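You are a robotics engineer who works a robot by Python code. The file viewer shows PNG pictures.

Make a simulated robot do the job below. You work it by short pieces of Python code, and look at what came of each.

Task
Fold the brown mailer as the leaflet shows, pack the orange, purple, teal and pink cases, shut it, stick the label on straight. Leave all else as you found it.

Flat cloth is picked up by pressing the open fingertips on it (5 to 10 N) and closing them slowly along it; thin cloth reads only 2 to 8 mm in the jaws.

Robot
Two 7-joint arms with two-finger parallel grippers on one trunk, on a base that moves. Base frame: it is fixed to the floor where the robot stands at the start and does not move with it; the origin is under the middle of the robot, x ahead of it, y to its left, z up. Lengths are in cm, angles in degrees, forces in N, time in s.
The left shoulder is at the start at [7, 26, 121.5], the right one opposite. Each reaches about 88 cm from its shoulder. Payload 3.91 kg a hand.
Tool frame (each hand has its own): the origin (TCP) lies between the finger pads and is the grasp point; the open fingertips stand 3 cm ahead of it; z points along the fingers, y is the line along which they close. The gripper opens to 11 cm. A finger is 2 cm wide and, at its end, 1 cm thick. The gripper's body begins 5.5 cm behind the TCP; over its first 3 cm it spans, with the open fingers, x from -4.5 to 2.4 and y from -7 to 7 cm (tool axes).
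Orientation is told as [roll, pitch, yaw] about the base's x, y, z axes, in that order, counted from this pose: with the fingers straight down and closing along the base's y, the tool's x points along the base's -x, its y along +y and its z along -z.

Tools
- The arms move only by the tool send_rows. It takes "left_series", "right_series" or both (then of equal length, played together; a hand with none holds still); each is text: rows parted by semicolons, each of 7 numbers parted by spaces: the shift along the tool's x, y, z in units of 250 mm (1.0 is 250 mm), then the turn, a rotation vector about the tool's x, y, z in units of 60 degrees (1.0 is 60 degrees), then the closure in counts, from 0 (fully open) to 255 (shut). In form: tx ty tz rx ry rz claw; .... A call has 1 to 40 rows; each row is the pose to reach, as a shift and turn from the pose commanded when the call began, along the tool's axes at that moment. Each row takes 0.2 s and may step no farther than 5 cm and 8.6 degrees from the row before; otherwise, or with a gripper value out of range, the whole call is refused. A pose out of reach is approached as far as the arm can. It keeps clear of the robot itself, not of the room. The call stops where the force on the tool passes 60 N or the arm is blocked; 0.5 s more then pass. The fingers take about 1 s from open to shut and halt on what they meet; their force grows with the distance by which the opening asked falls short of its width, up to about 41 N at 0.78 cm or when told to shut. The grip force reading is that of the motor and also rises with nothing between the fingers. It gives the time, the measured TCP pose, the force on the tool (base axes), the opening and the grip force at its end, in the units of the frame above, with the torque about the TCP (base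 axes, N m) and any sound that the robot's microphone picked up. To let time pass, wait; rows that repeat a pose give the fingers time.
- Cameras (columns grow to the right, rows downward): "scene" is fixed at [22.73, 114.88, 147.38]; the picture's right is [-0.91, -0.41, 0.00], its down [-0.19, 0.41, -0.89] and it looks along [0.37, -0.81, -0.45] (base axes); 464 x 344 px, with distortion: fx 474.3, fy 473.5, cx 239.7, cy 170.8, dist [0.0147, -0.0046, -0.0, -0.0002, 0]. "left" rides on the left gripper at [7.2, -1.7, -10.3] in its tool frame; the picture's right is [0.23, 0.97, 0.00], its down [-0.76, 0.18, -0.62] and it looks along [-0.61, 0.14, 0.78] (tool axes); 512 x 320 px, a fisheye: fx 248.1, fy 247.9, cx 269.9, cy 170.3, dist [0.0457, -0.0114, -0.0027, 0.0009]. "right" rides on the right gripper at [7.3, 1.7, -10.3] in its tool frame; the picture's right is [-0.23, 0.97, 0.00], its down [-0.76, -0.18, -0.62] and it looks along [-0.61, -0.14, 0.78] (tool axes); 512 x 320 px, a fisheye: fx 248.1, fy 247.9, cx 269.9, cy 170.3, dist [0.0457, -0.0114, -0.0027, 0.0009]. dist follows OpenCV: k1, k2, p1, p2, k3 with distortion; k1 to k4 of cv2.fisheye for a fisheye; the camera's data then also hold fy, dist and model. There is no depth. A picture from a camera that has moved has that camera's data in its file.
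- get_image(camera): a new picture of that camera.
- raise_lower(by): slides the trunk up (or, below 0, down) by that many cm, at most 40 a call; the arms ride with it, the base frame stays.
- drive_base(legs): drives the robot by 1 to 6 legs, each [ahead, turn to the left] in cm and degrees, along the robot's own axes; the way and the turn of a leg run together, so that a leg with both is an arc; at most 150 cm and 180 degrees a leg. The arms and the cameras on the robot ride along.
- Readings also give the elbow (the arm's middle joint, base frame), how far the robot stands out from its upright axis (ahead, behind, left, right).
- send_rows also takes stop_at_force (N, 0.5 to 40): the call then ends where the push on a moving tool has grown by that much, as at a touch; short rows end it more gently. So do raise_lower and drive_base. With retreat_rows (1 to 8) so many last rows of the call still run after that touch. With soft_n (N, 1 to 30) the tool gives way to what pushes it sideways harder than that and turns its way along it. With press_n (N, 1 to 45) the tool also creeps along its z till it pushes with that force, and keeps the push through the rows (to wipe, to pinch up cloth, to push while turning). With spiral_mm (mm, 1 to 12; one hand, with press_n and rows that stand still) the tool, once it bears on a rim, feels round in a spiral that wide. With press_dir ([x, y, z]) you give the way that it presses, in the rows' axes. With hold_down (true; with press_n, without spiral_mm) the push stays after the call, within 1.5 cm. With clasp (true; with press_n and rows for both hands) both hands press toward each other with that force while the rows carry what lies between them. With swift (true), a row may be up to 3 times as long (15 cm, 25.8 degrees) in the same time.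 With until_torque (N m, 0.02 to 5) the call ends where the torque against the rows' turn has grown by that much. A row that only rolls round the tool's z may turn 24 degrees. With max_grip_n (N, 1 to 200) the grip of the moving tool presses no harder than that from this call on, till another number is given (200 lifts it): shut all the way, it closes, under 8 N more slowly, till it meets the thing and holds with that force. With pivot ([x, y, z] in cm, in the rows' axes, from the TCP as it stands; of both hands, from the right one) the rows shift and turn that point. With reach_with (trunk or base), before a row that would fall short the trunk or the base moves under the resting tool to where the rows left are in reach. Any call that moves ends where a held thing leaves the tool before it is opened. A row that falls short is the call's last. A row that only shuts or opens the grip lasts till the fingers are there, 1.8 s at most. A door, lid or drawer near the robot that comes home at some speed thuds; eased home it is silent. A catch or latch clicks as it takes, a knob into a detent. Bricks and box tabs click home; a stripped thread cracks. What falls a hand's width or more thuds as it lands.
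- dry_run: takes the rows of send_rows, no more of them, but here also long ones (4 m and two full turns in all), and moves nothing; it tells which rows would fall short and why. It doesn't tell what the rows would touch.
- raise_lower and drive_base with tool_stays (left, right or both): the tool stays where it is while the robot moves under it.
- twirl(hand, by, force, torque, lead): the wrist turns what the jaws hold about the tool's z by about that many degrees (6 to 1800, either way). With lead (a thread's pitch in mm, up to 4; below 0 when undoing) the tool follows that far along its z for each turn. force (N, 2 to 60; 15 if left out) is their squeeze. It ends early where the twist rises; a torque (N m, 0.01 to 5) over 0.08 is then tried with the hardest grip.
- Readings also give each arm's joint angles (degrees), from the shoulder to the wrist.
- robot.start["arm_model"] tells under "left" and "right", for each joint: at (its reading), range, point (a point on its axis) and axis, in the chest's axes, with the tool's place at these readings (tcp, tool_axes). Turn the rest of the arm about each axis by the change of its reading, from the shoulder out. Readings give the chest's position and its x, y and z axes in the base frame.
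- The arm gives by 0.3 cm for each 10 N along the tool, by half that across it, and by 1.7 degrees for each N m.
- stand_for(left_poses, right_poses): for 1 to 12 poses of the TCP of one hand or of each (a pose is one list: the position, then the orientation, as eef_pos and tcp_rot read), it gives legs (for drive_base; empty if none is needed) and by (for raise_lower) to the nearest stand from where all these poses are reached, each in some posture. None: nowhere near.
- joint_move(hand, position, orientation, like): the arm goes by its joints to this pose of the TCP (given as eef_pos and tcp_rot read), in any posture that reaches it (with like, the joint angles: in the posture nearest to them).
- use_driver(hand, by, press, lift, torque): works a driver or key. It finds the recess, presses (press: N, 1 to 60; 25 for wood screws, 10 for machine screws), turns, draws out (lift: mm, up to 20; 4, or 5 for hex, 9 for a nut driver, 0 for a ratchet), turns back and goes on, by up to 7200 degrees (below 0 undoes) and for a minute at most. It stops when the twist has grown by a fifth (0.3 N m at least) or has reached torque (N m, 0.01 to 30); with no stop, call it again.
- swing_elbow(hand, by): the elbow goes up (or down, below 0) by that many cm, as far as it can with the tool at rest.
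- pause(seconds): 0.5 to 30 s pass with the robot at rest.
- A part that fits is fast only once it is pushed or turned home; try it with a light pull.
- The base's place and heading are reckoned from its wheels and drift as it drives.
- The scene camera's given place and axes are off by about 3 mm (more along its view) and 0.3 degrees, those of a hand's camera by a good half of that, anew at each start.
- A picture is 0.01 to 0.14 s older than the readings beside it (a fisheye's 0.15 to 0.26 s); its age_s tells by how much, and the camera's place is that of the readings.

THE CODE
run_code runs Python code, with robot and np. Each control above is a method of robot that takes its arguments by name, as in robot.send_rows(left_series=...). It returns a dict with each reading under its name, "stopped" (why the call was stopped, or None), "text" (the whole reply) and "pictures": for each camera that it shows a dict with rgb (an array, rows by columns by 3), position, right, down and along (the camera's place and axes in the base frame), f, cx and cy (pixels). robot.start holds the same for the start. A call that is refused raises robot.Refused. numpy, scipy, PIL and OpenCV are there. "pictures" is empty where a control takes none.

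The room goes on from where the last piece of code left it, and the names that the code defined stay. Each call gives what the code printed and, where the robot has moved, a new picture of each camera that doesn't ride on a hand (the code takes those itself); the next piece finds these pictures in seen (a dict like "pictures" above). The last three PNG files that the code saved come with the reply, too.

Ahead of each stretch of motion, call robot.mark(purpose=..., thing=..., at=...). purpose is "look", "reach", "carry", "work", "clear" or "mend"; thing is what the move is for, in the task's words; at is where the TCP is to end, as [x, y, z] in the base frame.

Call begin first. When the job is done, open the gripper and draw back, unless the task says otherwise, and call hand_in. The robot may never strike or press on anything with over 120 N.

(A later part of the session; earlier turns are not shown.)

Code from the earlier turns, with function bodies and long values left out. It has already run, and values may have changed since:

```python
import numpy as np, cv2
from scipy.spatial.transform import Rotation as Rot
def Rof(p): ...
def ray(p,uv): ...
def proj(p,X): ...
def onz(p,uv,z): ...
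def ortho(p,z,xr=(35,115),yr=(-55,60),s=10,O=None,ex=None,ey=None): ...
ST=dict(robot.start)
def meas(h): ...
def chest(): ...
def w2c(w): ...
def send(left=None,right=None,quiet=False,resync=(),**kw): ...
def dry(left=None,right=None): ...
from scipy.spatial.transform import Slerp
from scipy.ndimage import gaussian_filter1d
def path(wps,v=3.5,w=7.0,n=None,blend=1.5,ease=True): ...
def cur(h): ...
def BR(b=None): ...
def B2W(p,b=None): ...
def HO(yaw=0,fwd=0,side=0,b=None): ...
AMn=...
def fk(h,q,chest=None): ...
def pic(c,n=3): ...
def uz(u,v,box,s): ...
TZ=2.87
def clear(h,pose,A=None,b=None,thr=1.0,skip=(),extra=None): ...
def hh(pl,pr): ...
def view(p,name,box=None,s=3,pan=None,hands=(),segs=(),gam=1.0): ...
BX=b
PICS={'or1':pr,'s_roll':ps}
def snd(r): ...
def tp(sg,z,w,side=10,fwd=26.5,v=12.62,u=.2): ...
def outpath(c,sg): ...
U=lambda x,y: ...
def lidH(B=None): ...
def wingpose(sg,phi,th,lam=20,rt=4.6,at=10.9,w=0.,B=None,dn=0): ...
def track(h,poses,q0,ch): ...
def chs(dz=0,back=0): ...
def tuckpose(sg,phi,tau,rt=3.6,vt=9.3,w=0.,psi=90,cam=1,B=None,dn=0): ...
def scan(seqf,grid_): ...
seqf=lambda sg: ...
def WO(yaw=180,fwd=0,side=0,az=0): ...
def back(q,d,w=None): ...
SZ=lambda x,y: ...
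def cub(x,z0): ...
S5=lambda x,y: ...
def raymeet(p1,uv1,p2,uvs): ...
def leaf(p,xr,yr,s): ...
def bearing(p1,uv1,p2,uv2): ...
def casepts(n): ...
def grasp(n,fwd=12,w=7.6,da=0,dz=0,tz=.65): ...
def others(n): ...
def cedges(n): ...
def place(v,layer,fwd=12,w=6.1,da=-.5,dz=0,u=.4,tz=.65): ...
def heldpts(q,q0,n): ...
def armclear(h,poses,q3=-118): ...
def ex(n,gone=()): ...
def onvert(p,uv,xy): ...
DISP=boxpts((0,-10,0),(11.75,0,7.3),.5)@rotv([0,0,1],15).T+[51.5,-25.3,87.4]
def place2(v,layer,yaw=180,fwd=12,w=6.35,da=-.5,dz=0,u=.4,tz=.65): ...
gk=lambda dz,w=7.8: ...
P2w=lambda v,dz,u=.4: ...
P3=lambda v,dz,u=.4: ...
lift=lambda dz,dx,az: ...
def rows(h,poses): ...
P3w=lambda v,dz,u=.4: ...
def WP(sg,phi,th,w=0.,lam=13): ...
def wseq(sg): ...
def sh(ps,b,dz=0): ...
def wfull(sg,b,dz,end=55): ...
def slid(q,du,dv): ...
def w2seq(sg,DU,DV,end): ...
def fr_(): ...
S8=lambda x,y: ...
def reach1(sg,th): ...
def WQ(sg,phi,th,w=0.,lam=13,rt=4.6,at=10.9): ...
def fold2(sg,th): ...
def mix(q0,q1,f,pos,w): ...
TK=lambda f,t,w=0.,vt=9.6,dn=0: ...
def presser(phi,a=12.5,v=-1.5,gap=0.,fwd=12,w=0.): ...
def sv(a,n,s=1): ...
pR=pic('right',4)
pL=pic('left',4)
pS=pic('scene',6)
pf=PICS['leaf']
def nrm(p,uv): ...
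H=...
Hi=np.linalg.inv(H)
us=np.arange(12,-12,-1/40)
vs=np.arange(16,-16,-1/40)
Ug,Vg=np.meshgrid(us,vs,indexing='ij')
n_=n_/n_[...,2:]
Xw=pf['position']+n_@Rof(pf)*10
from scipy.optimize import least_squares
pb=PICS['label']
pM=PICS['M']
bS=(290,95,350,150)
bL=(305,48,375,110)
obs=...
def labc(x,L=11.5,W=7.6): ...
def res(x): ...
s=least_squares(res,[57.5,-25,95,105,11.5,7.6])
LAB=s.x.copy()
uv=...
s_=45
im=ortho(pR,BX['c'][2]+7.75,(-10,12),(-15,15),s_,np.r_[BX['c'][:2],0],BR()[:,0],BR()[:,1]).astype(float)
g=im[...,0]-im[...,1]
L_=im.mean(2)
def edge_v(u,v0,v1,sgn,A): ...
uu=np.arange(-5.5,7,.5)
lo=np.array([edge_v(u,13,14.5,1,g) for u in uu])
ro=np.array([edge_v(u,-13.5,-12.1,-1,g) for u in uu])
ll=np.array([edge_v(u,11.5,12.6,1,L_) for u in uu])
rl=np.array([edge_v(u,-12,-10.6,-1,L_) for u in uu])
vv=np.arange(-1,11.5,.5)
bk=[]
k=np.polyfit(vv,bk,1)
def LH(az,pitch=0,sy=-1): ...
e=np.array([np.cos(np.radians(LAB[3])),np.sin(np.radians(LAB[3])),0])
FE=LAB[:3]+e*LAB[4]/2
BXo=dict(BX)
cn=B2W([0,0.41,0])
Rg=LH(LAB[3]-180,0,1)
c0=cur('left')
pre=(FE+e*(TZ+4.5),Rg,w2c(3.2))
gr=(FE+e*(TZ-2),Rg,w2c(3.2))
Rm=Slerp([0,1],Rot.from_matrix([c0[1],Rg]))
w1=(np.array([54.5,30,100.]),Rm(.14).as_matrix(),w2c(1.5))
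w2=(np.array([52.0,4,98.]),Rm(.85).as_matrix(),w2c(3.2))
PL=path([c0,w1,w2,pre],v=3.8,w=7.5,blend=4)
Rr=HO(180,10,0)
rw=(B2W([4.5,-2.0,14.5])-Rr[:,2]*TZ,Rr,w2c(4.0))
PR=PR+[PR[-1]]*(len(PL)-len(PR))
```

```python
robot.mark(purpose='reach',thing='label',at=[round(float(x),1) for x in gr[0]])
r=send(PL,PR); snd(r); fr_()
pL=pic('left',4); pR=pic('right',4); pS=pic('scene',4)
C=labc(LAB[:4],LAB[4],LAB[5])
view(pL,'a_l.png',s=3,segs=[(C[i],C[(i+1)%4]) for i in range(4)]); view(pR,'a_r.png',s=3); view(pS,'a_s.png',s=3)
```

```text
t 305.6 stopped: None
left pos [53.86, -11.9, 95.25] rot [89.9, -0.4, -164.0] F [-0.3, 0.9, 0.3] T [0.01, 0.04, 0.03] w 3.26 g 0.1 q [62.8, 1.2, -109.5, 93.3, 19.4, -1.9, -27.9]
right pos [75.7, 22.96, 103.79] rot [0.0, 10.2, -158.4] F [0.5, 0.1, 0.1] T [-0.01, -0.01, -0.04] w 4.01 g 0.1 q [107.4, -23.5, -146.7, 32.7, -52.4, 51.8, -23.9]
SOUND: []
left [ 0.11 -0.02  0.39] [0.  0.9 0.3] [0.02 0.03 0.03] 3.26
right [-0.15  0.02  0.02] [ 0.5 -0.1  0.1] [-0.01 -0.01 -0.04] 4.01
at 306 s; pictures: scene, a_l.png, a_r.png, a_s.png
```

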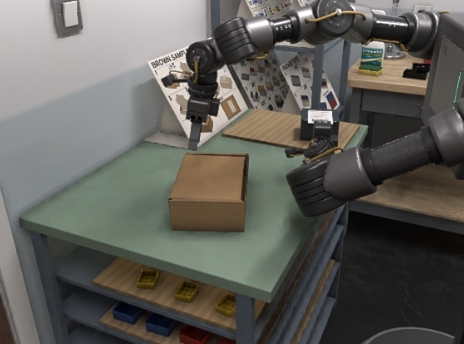

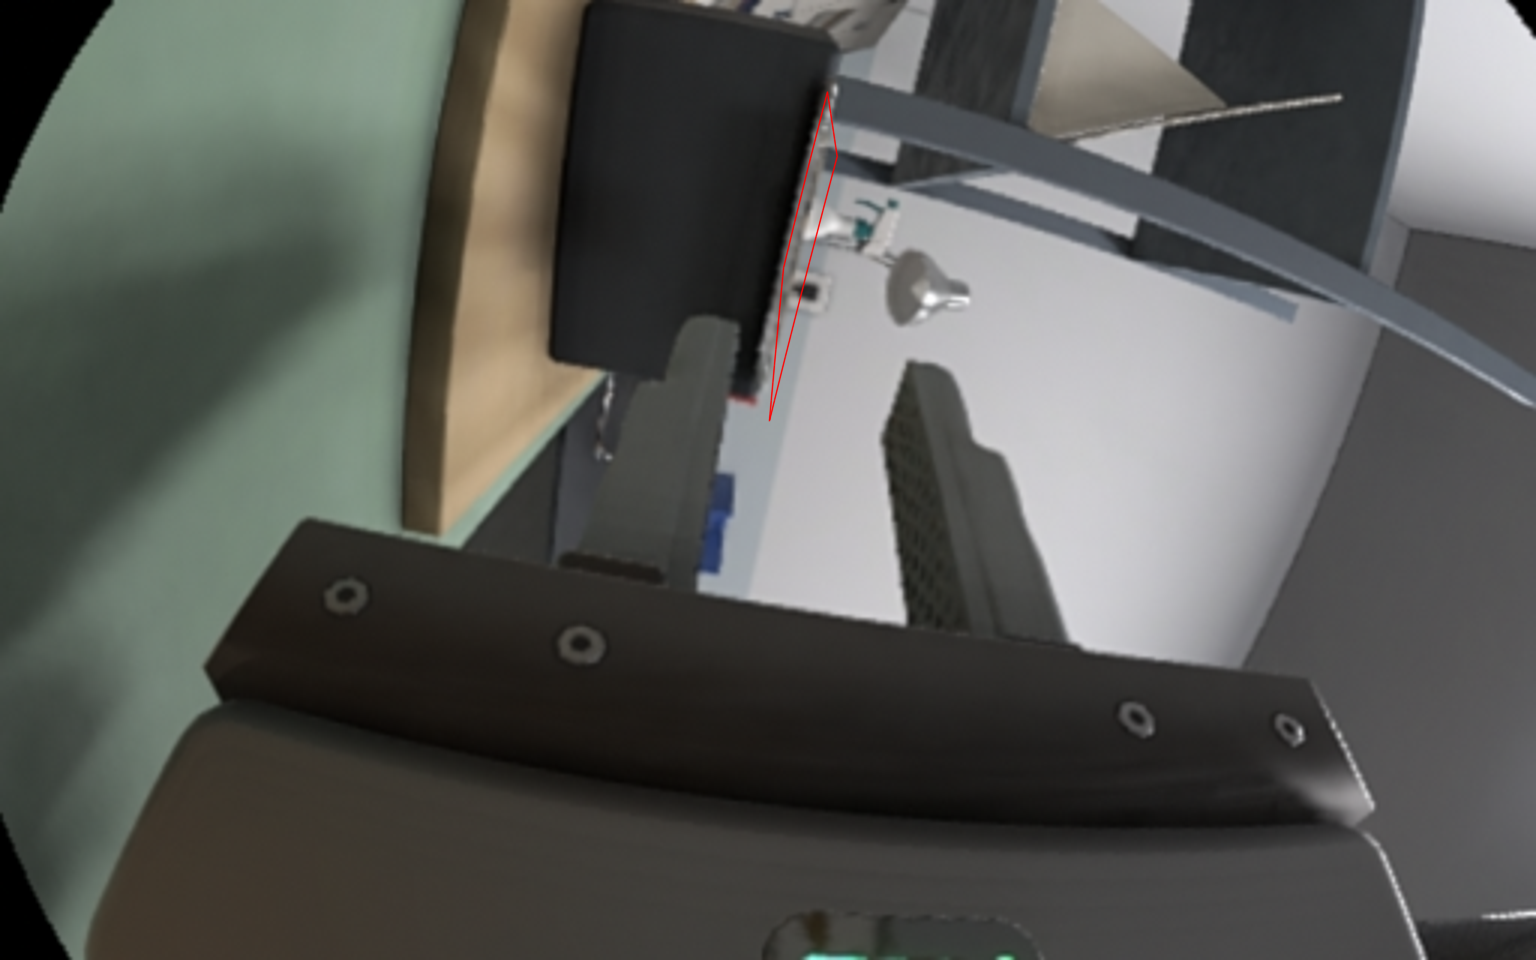

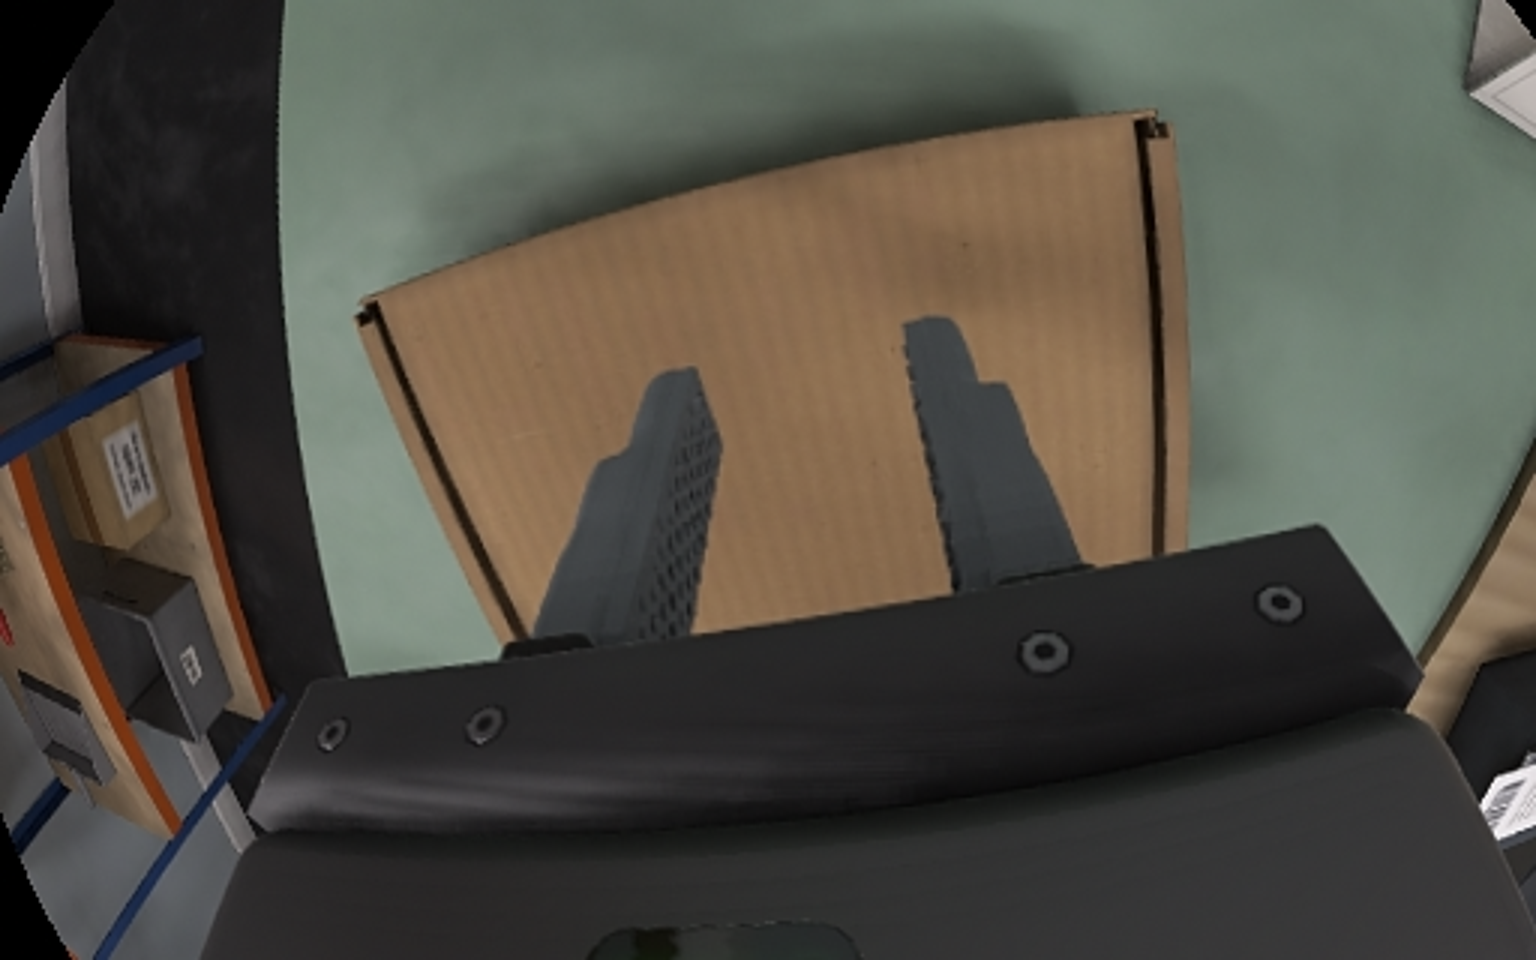

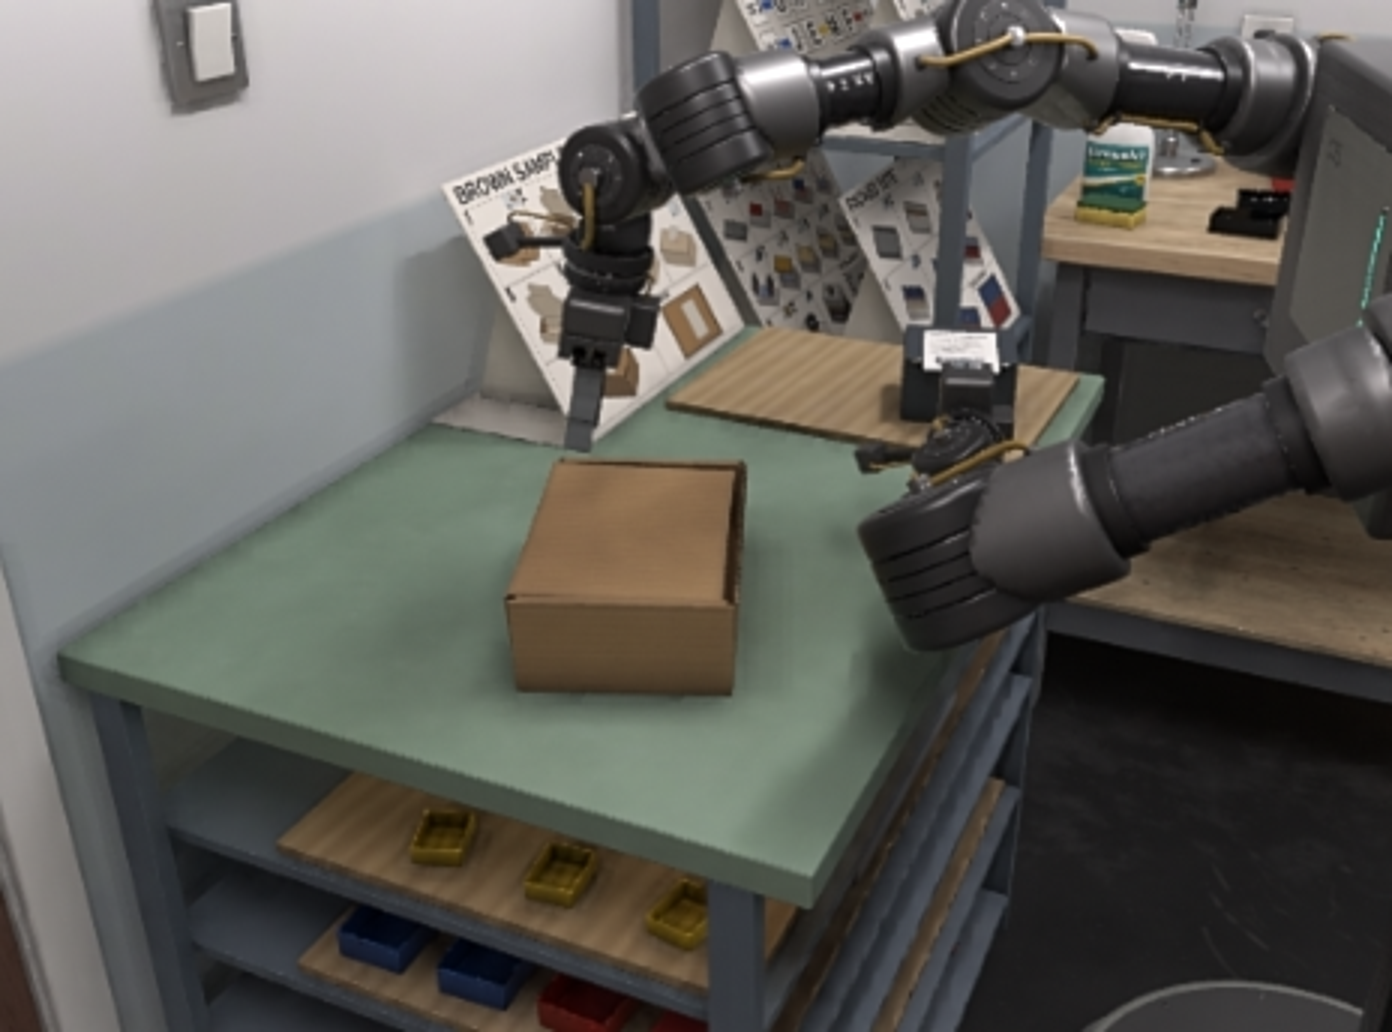

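```python
bL2=(220,0,310,150)
a=view(pL,None,box=bL2,s=8,gam=.7); 
segs=[]
for dz in (0,-.5,-1.0):
    C=labc(LAB[:4]+[0,0,dz,0],LAB[4],LAB[5]); segs+=[(C[2],C[3])]
b=view(pL,None,box=bL2,s=8,segs=segs,gam=.7)
sv(np.hstack([a,b]),'a_l.png')
bR2=(470,220,512,300)
C=labc(LAB[:4],LAB[4],LAB[5])
sv(np.hstack([view(pR,None,box=bR2,s=12),view(pR,None,box=bR2,s=12,segs=[(C[i],C[(i+1)%4]) for i in range(4)])]),'a_r.png')
print(pL['position'])
```

```text
[57.89  0.3  93.39]
at 306 s; pictures: a_l.png, a_r.png
```

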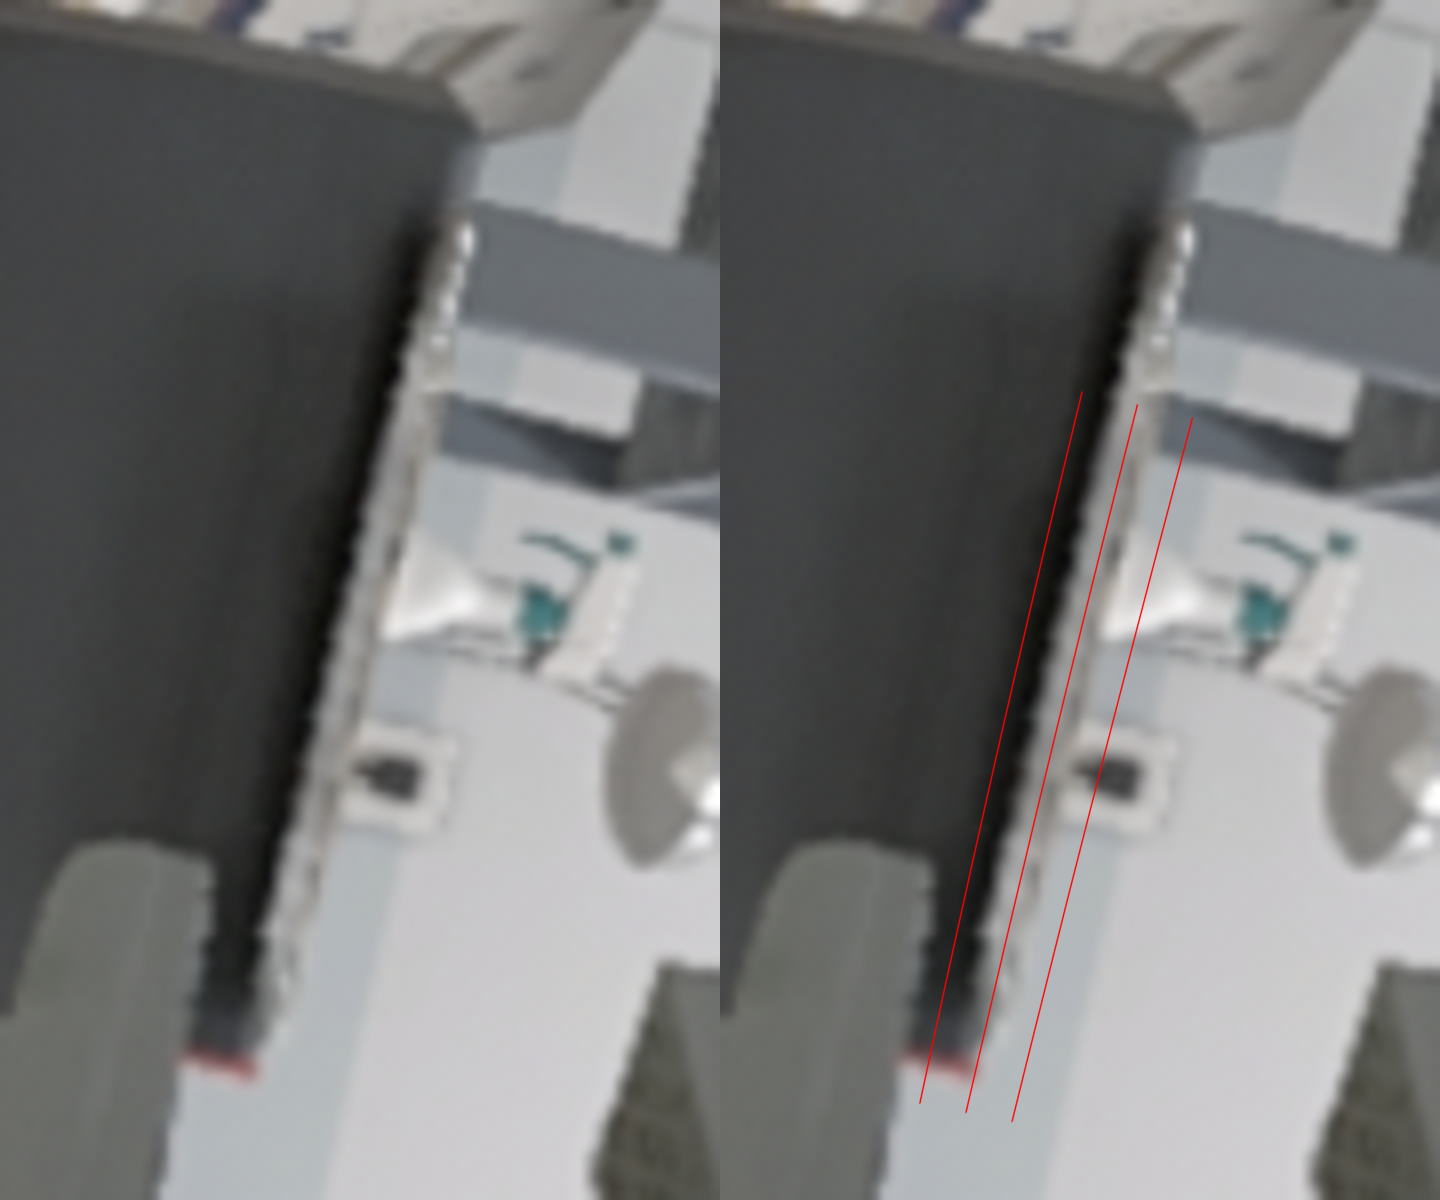

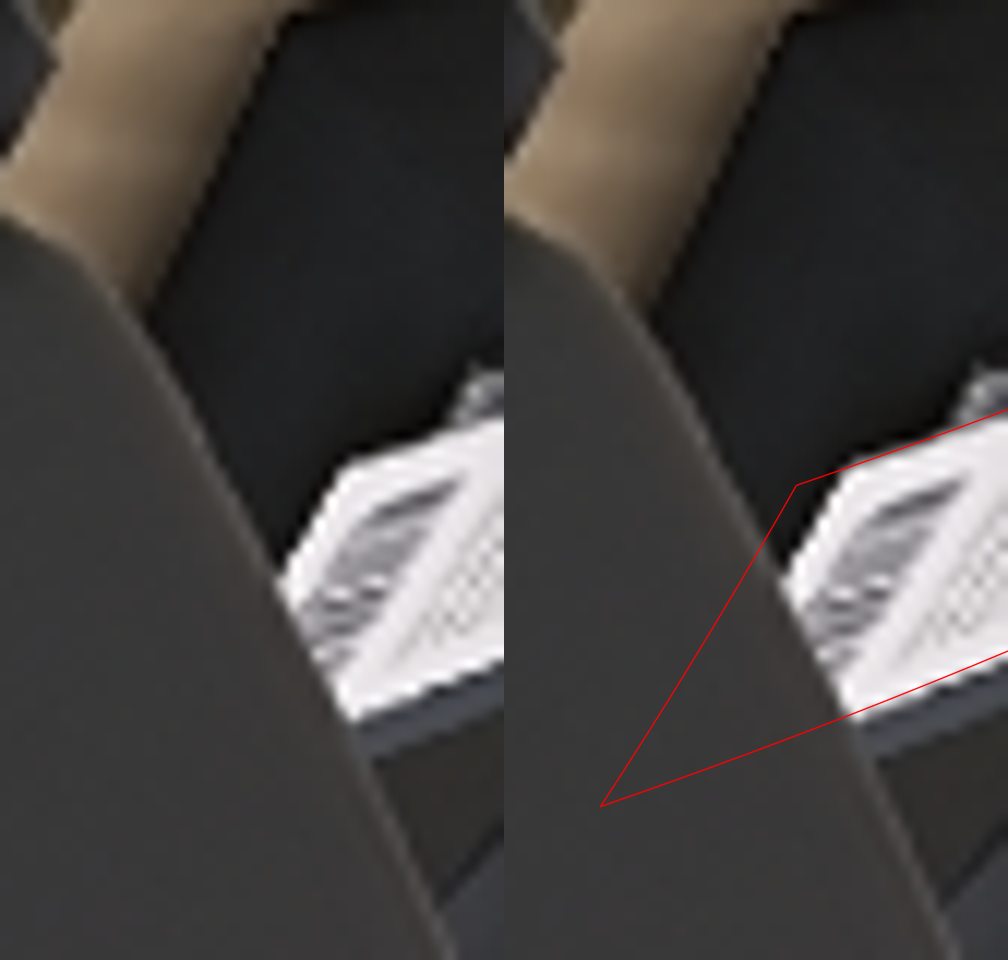

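```python
obs2=obs+[(pR,3,uz(342,466,bR2,12))]
def res2(x):
    C=labc(x[:4],x[4],x[5]); C[2:,2]+=x[6]; r=np.concatenate([(proj(p,C[i])-np.array(uv))*(1.5 if p is pR else 1) for p,i,uv in obs2])
    for p,(i,j),uv in [(pb,(0,3),U(1500,282)),(pb,(1,2),U(1425,2)),(pM,(1,2),U(1394,615)),(pM,(0,1),U(1226,502))]:
        X=onz(p,np.array(uv),x[2]); d=C[j]-C[i]; d/=np.linalg.norm(d); r=np.r_[r,np.cross(d,X-C[i])[2]*12]
    for uv in (uz(440,420,bL2,8),uz(365,720,bL2,8),uz(312,940,bL2,8)):
        d=ray(pL,np.array(uv)); n=np.cross(C[2]-pL['position'],C[3]-pL['position']); n/=np.linalg.norm(n); r=np.r_[r,n@d*248]
    return r
s=least_squares(res2,np.r_[LAB,0]); print(s.x.round(2),s.fun.round(1)); C=labc(s.x[:4],s.x[4],s.x[5]); C[2:,2]+=s.x[6]; print(C.round(2))
print('right-cam corner',onz(pR,np.array(uz(342,466,bR2,12)),94.6).round(2))
e=np.array([np.cos(np.radians(s.x[3])),np.sin(np.radians(s.x[3])),0])
print('front e',C[2]@e,'rear',C[0]@e)
for z in (94.7,94.5,94.3):
    print(z,[ (onz(pb,uv,z)@e).round(2) for uv in (U(1493,345),U(1497,322),U(1518,313),U(1249,403))], (onz(pR,np.array(uz(462,405,bR2,12)),z)@e).round(2),(onz(pR,np.array(uz(342,466,bR2,12)),z)@e).round(2))
view(pL,'a_l.png',box=bL2,s=8,segs=[(C[2],C[3])],gam=.7)
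```

```text
[ 57.66 -25.49  94.91 106.27  11.29   7.62  -0.23] [ 0.7 -0.7  0.5  0.5 -0.3 -1.2  0.1  0.4 -0.5  0.4 -0.4 -0.2 -0.  -0.4  1.4 -0.8  1.5  0.4 -0.9 -1.1  0.3 -1.6 -0.9 -0.6  0.6 -0.7 -0.2 -0.5 -0.1  0.1  0.2]
[[ 62.89 -29.84  94.91]
 [ 55.58 -31.98  94.91]
 [ 52.42 -21.14  94.68]
 [ 59.73 -19.01  94.68]]
right-cam corner [ 59.55 -19.49  94.6 ]
front e -34.9793866134144 rear -46.26681810548769
94.7 [np.float64(-38.19), np.float64(-38.02), np.float64(-37.14), np.float64(-46.25)] -37.68 -35.22
94.5 [np.float64(-38.01), np.float64(-37.83), np.float64(-36.94), np.float64(-46.18)] -38.04 -35.56
94.3 [np.float64(-37.82), np.float64(-37.65), np.float64(-36.74), np.float64(-46.1)] -38.4 -35.89
at 306 s; pictures: a_l.png
```

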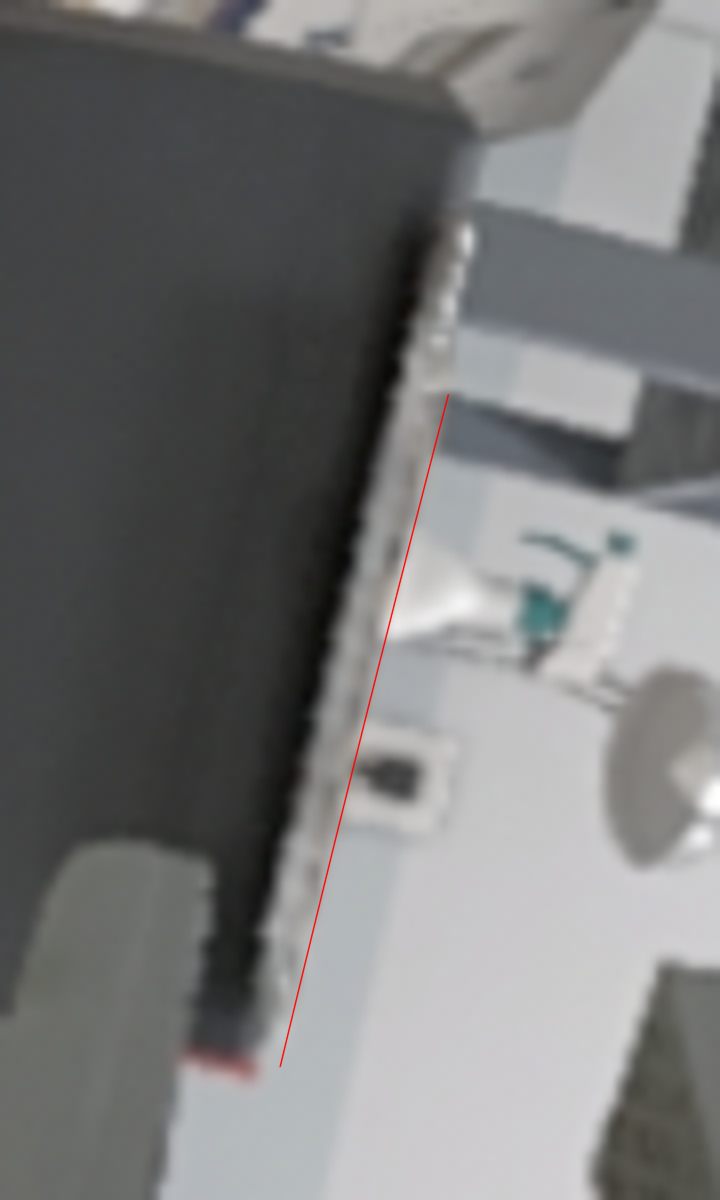

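```python
LAB=s.x[:6].copy(); FE=(C[2]+C[3])/2; FE=FE+e*0.05
Rg=LH(LAB[3]-180,0,1)
tgt=FE+e*(TZ-1.7); tgt[2]=94.72-0.33
gr=(tgt,Rg,w2c(1.8))
robot.mark(purpose='reach',thing='label',at=[round(float(x),1) for x in gr[0]])
r=send(left=path([cur('left'),gr],v=1.8),stop_at_force=3); fr_()
pL=pic('left',4); pS=pic('scene',4); print((meas('left')[0]+meas('left')[1][:,2]*TZ).round(2),(meas('left')[0]+meas('left')[1][:,2]*TZ)@e)
view(pL,'a_l.png',box=(180,0,360,200),s=6,gam=.7,segs=[(C[2],C[3])]); view(pS,'a_s.png',box=(280,90,360,160),s=12)
```

```text
t 309.0 stopped: None
left pos [55.72, -18.91, 94.83] rot [90.1, -0.4, -163.8] F [-0.3, -0.3, 0.1] T [0.03, -0.02, -0.01] w 1.86 g 0.0 q [60.7, -9.7, -108.0, 79.9, 18.0, -0.4, -25.8]
left [-0.02 -0.    0.44] [-0.4 -0.2  0.1] [ 0.02 -0.03 -0.01] 1.86
right [-0.16 -0.03  0.03] [-0.2 -0.2 -0.3] [0.   0.01 0.01] 4.01
[ 56.52 -21.67  94.84] -36.632047429797396
at 309 s; pictures: scene, a_l.png, a_s.png
```

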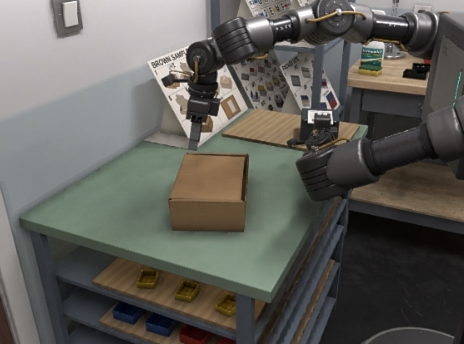

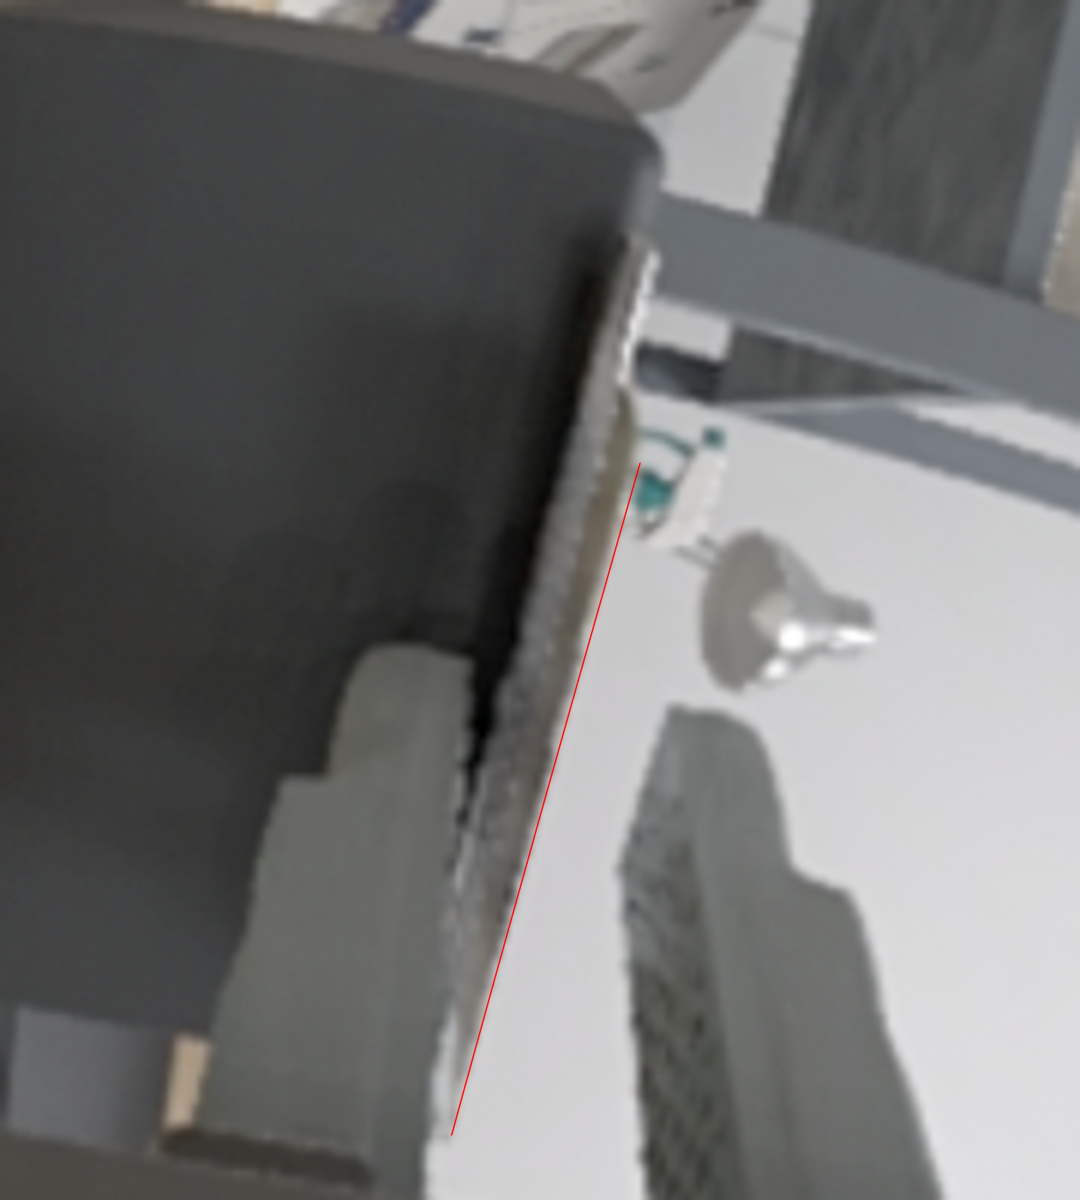

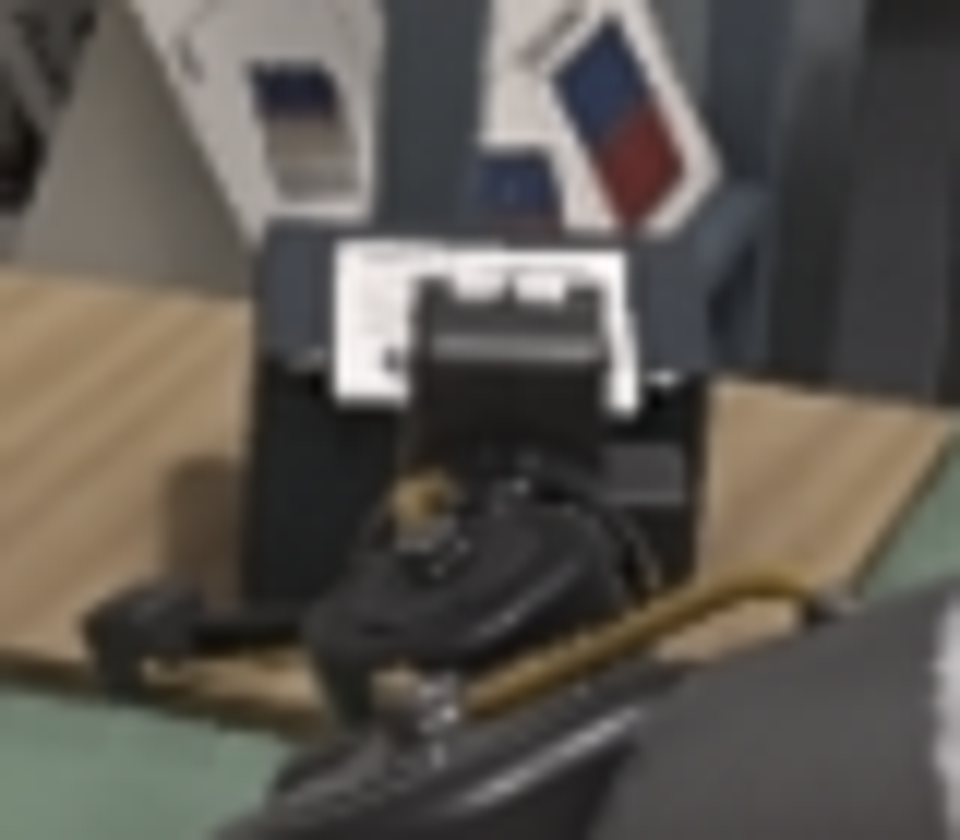

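```python
c=cur('left'); g2=(c[0]+[0,0,-0.15],c[1],255)
robot.mark(purpose='reach',thing='label',at=[round(float(x),1) for x in g2[0]])
r=send(left=[(c[0]+[0,0,-0.15],c[1],w2c(1.0)),g2,g2]); snd(r); fr_()
pL=pic('left',4); pS=pic('scene',4)
view(pL,'a_l.png',box=(180,0,360,200),s=6,gam=.7); view(pS,'a_s.png',box=(280,90,360,160),s=12)
```

```text
t 309.9 stopped: None
left pos [55.81, -18.94, 94.75] rot [90.3, -0.2, -163.7] F [1.0, -1.8, 2.2] T [-0.07, -0.16, 0.01] w 0.0 g 40.9 q [60.5, -9.8, -108.1, 79.4, 18.2, 0.1, -26.1]
SOUND: []
left [ 0.06 -0.06  0.51] [ 0.3 -2.   2.2] [-0.12 -0.12  0.01] 0.0
right [-0.15 -0.01  0.03] [-0.5  0.1  0.7] [-0.   -0.01  0.03] 4.01
at 310 s; pictures: scene, a_l.png, a_s.png
```

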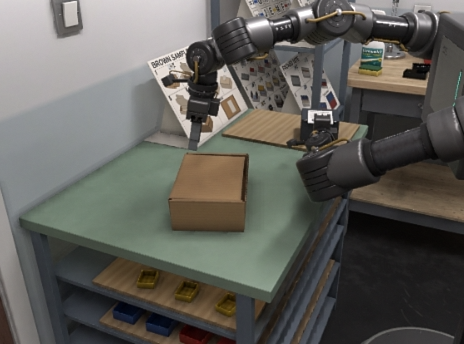

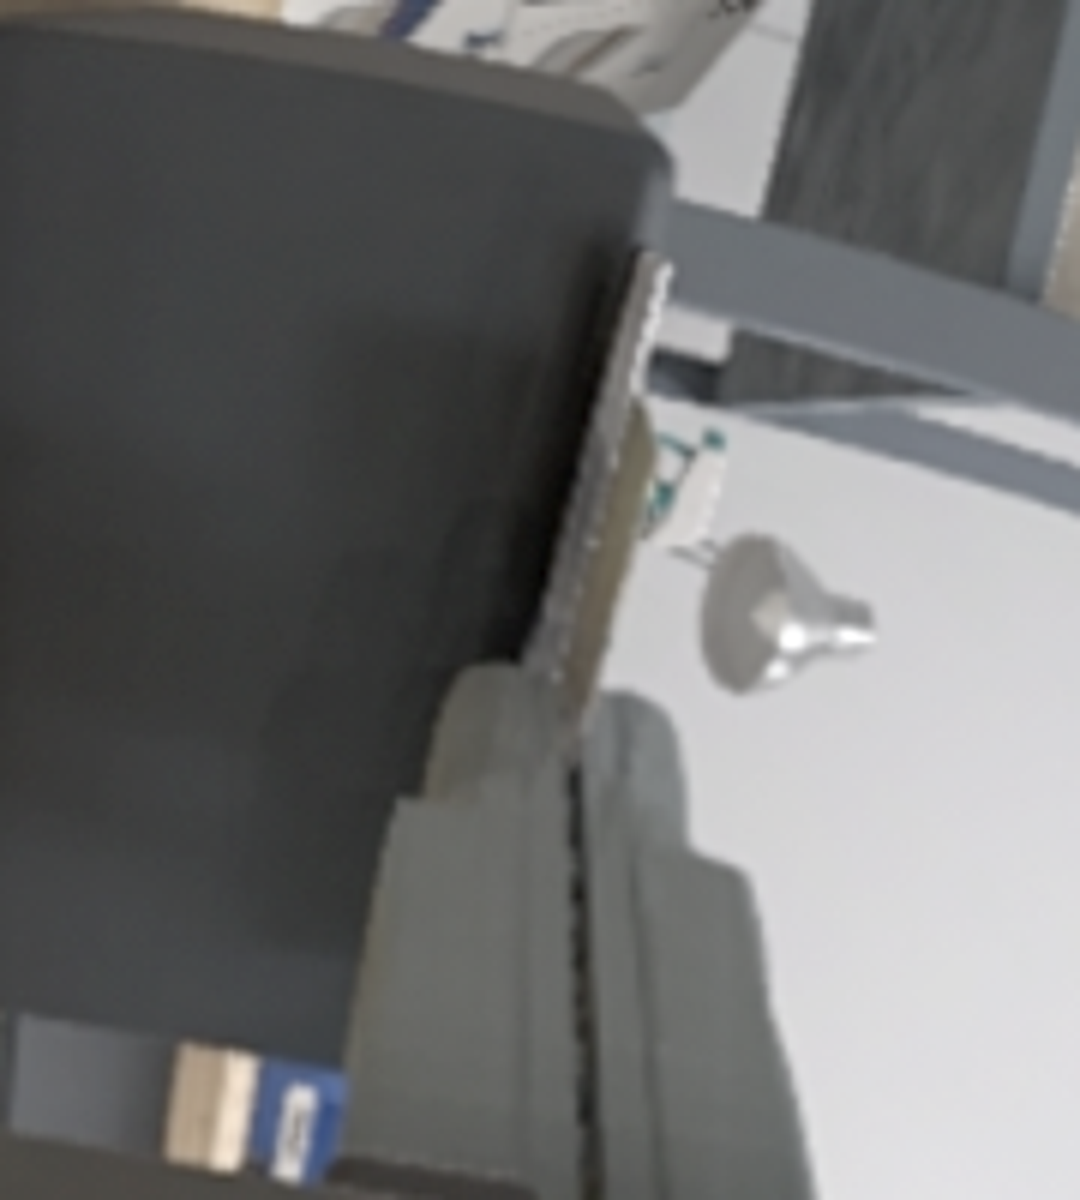

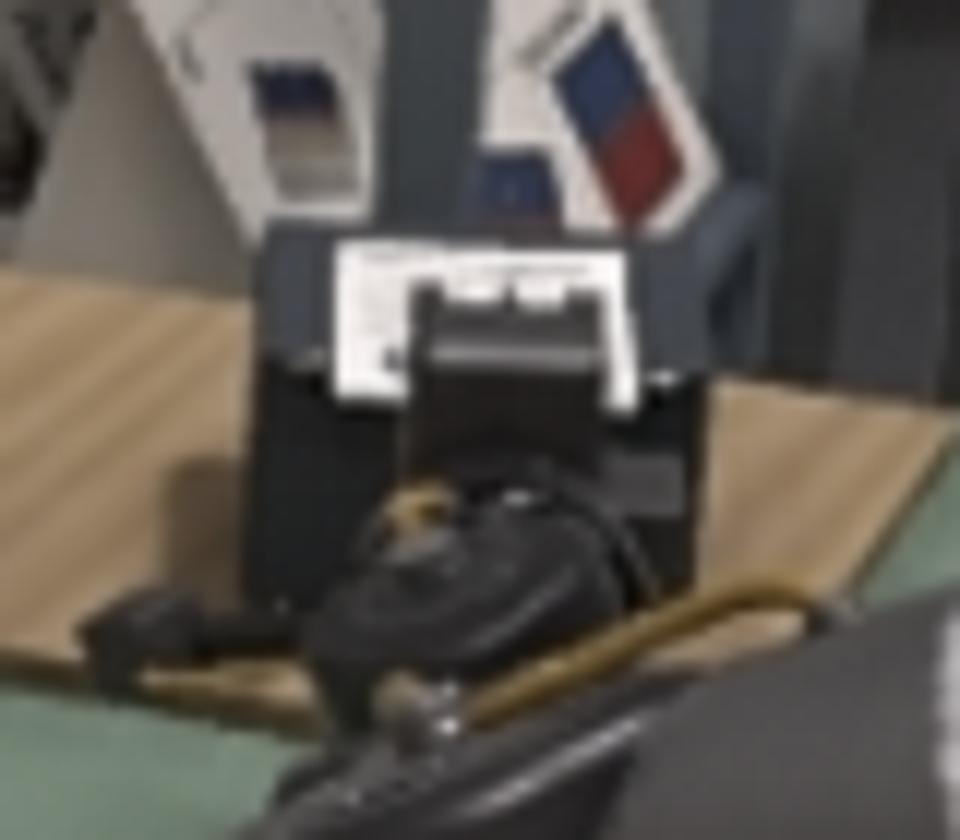

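```python
c=cur('left'); p1=(c[0]+e*2.0+[0,0,2.2],c[1],255)
robot.mark(purpose='carry',thing='label',at=[round(float(x),1) for x in p1[0]])
r=send(left=path([c,p1],v=.8),stop_at_force=8); snd(r); fr_()
pL=pic('left',4); pS=pic('scene',4); pR=pic('right',4)
view(pL,'a_l.png',s=3,gam=.7); view(pS,'a_s.png',box=(280,90,360,160),s=12); view(pR,'a_r.png',box=bR2,s=12)
```

```text
t 311.8 stopped: None
left pos [55.28, -17.08, 96.77] rot [90.2, -0.3, -163.6] F [0.3, 0.7, -0.3] T [0.0, 0.0, 0.0] w 0.0 g 41.3 q [62.9, -6.2, -107.0, 86.4, 17.2, -3.1, -25.7]
SOUND: []
left [ 0.06 -0.13  0.33] [ 0.5  0.5 -0.3] [0. 0. 0.] 0.0
right [-0.15  0.02  0.03] [0.  0.3 0.5] [0.06 0.02 0.01] 4.01
at 312 s; pictures: scene, a_l.png, a_s.png, a_r.png
```

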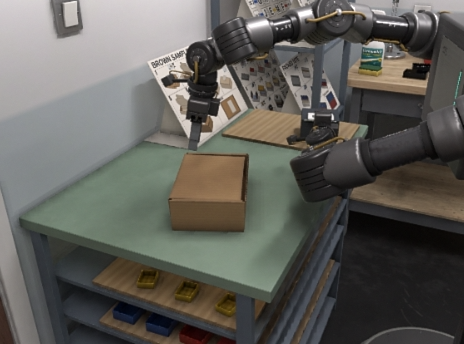

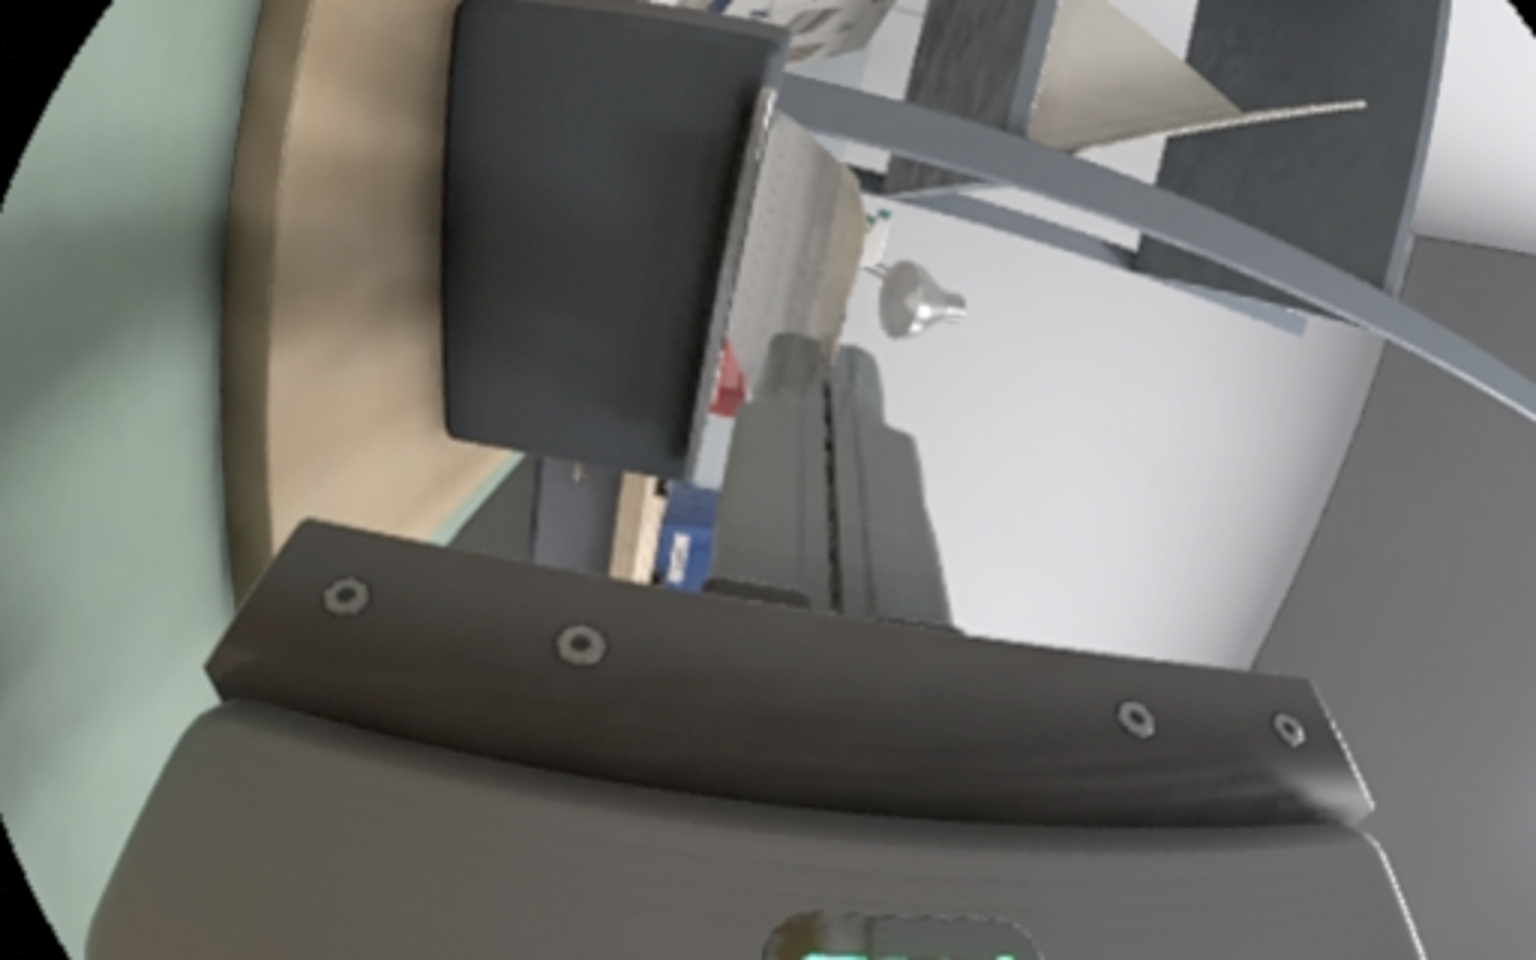

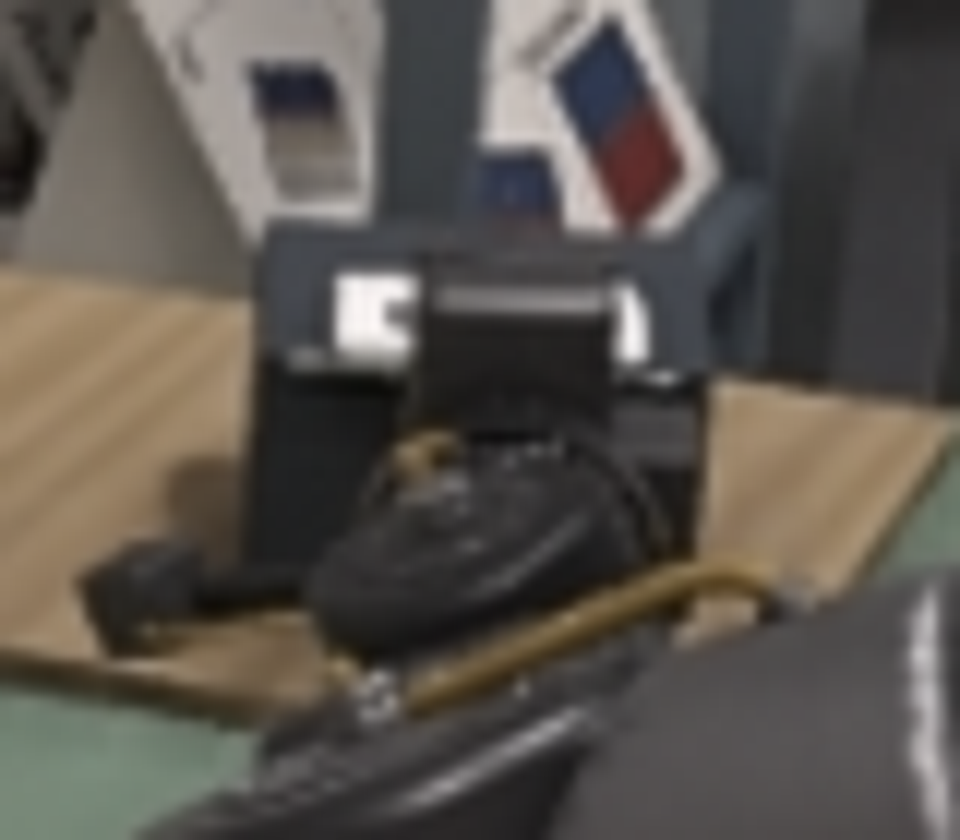

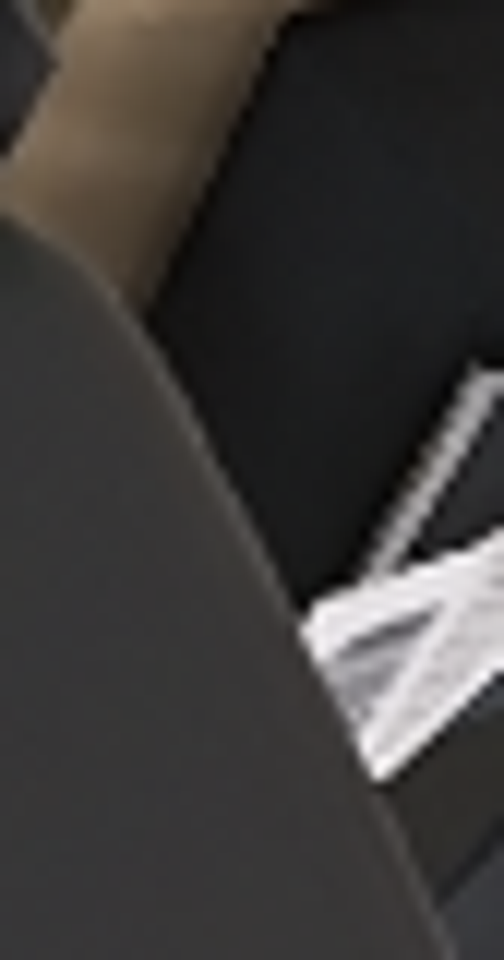

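```python
c=cur('left')
w1=(c[0]+e*5+[0,0,4.5],c[1],255); w2=(np.array([56.5,1.0,103.0]),LH(-35,0,1),255)
PL=path([c,w1,w2],v=2.5,w=5,blend=3); dry(PL)
robot.mark(purpose='carry',thing='label',at=[round(float(x),1) for x in w2[0]])
r=send(left=PL); snd(r); fr_()
pL=pic('left',4); pS=pic('scene',4); pR=pic('right',4)
view(pL,'a_l.png',s=3,gam=.7); view(pS,'a_s.png',box=(220,70,380,200),s=7); view(pR,'a_r.png',s=3)
```

```text
every row is in reach
t 314.7 stopped: None
left pos [56.61, 1.19, 103.19] rot [89.5, -0.5, -125.2] F [-1.0, -0.2, -0.2] T [0.01, 0.03, 0.02] w 0.0 g 40.9 q [54.9, 11.2, -100.2, 120.4, 45.2, -45.1, -59.0]
SOUND: []
left [0.17 0.14 0.19] [-1.   0.2 -0.2] [0.02 0.02 0.02] 0.0
right [-0.15  0.    0.03] [-0.1 -0.2 -0.1] [ 0.01 -0.   -0.03] 4.01
at 315 s; pictures: scene, a_l.png, a_s.png, a_r.png
```

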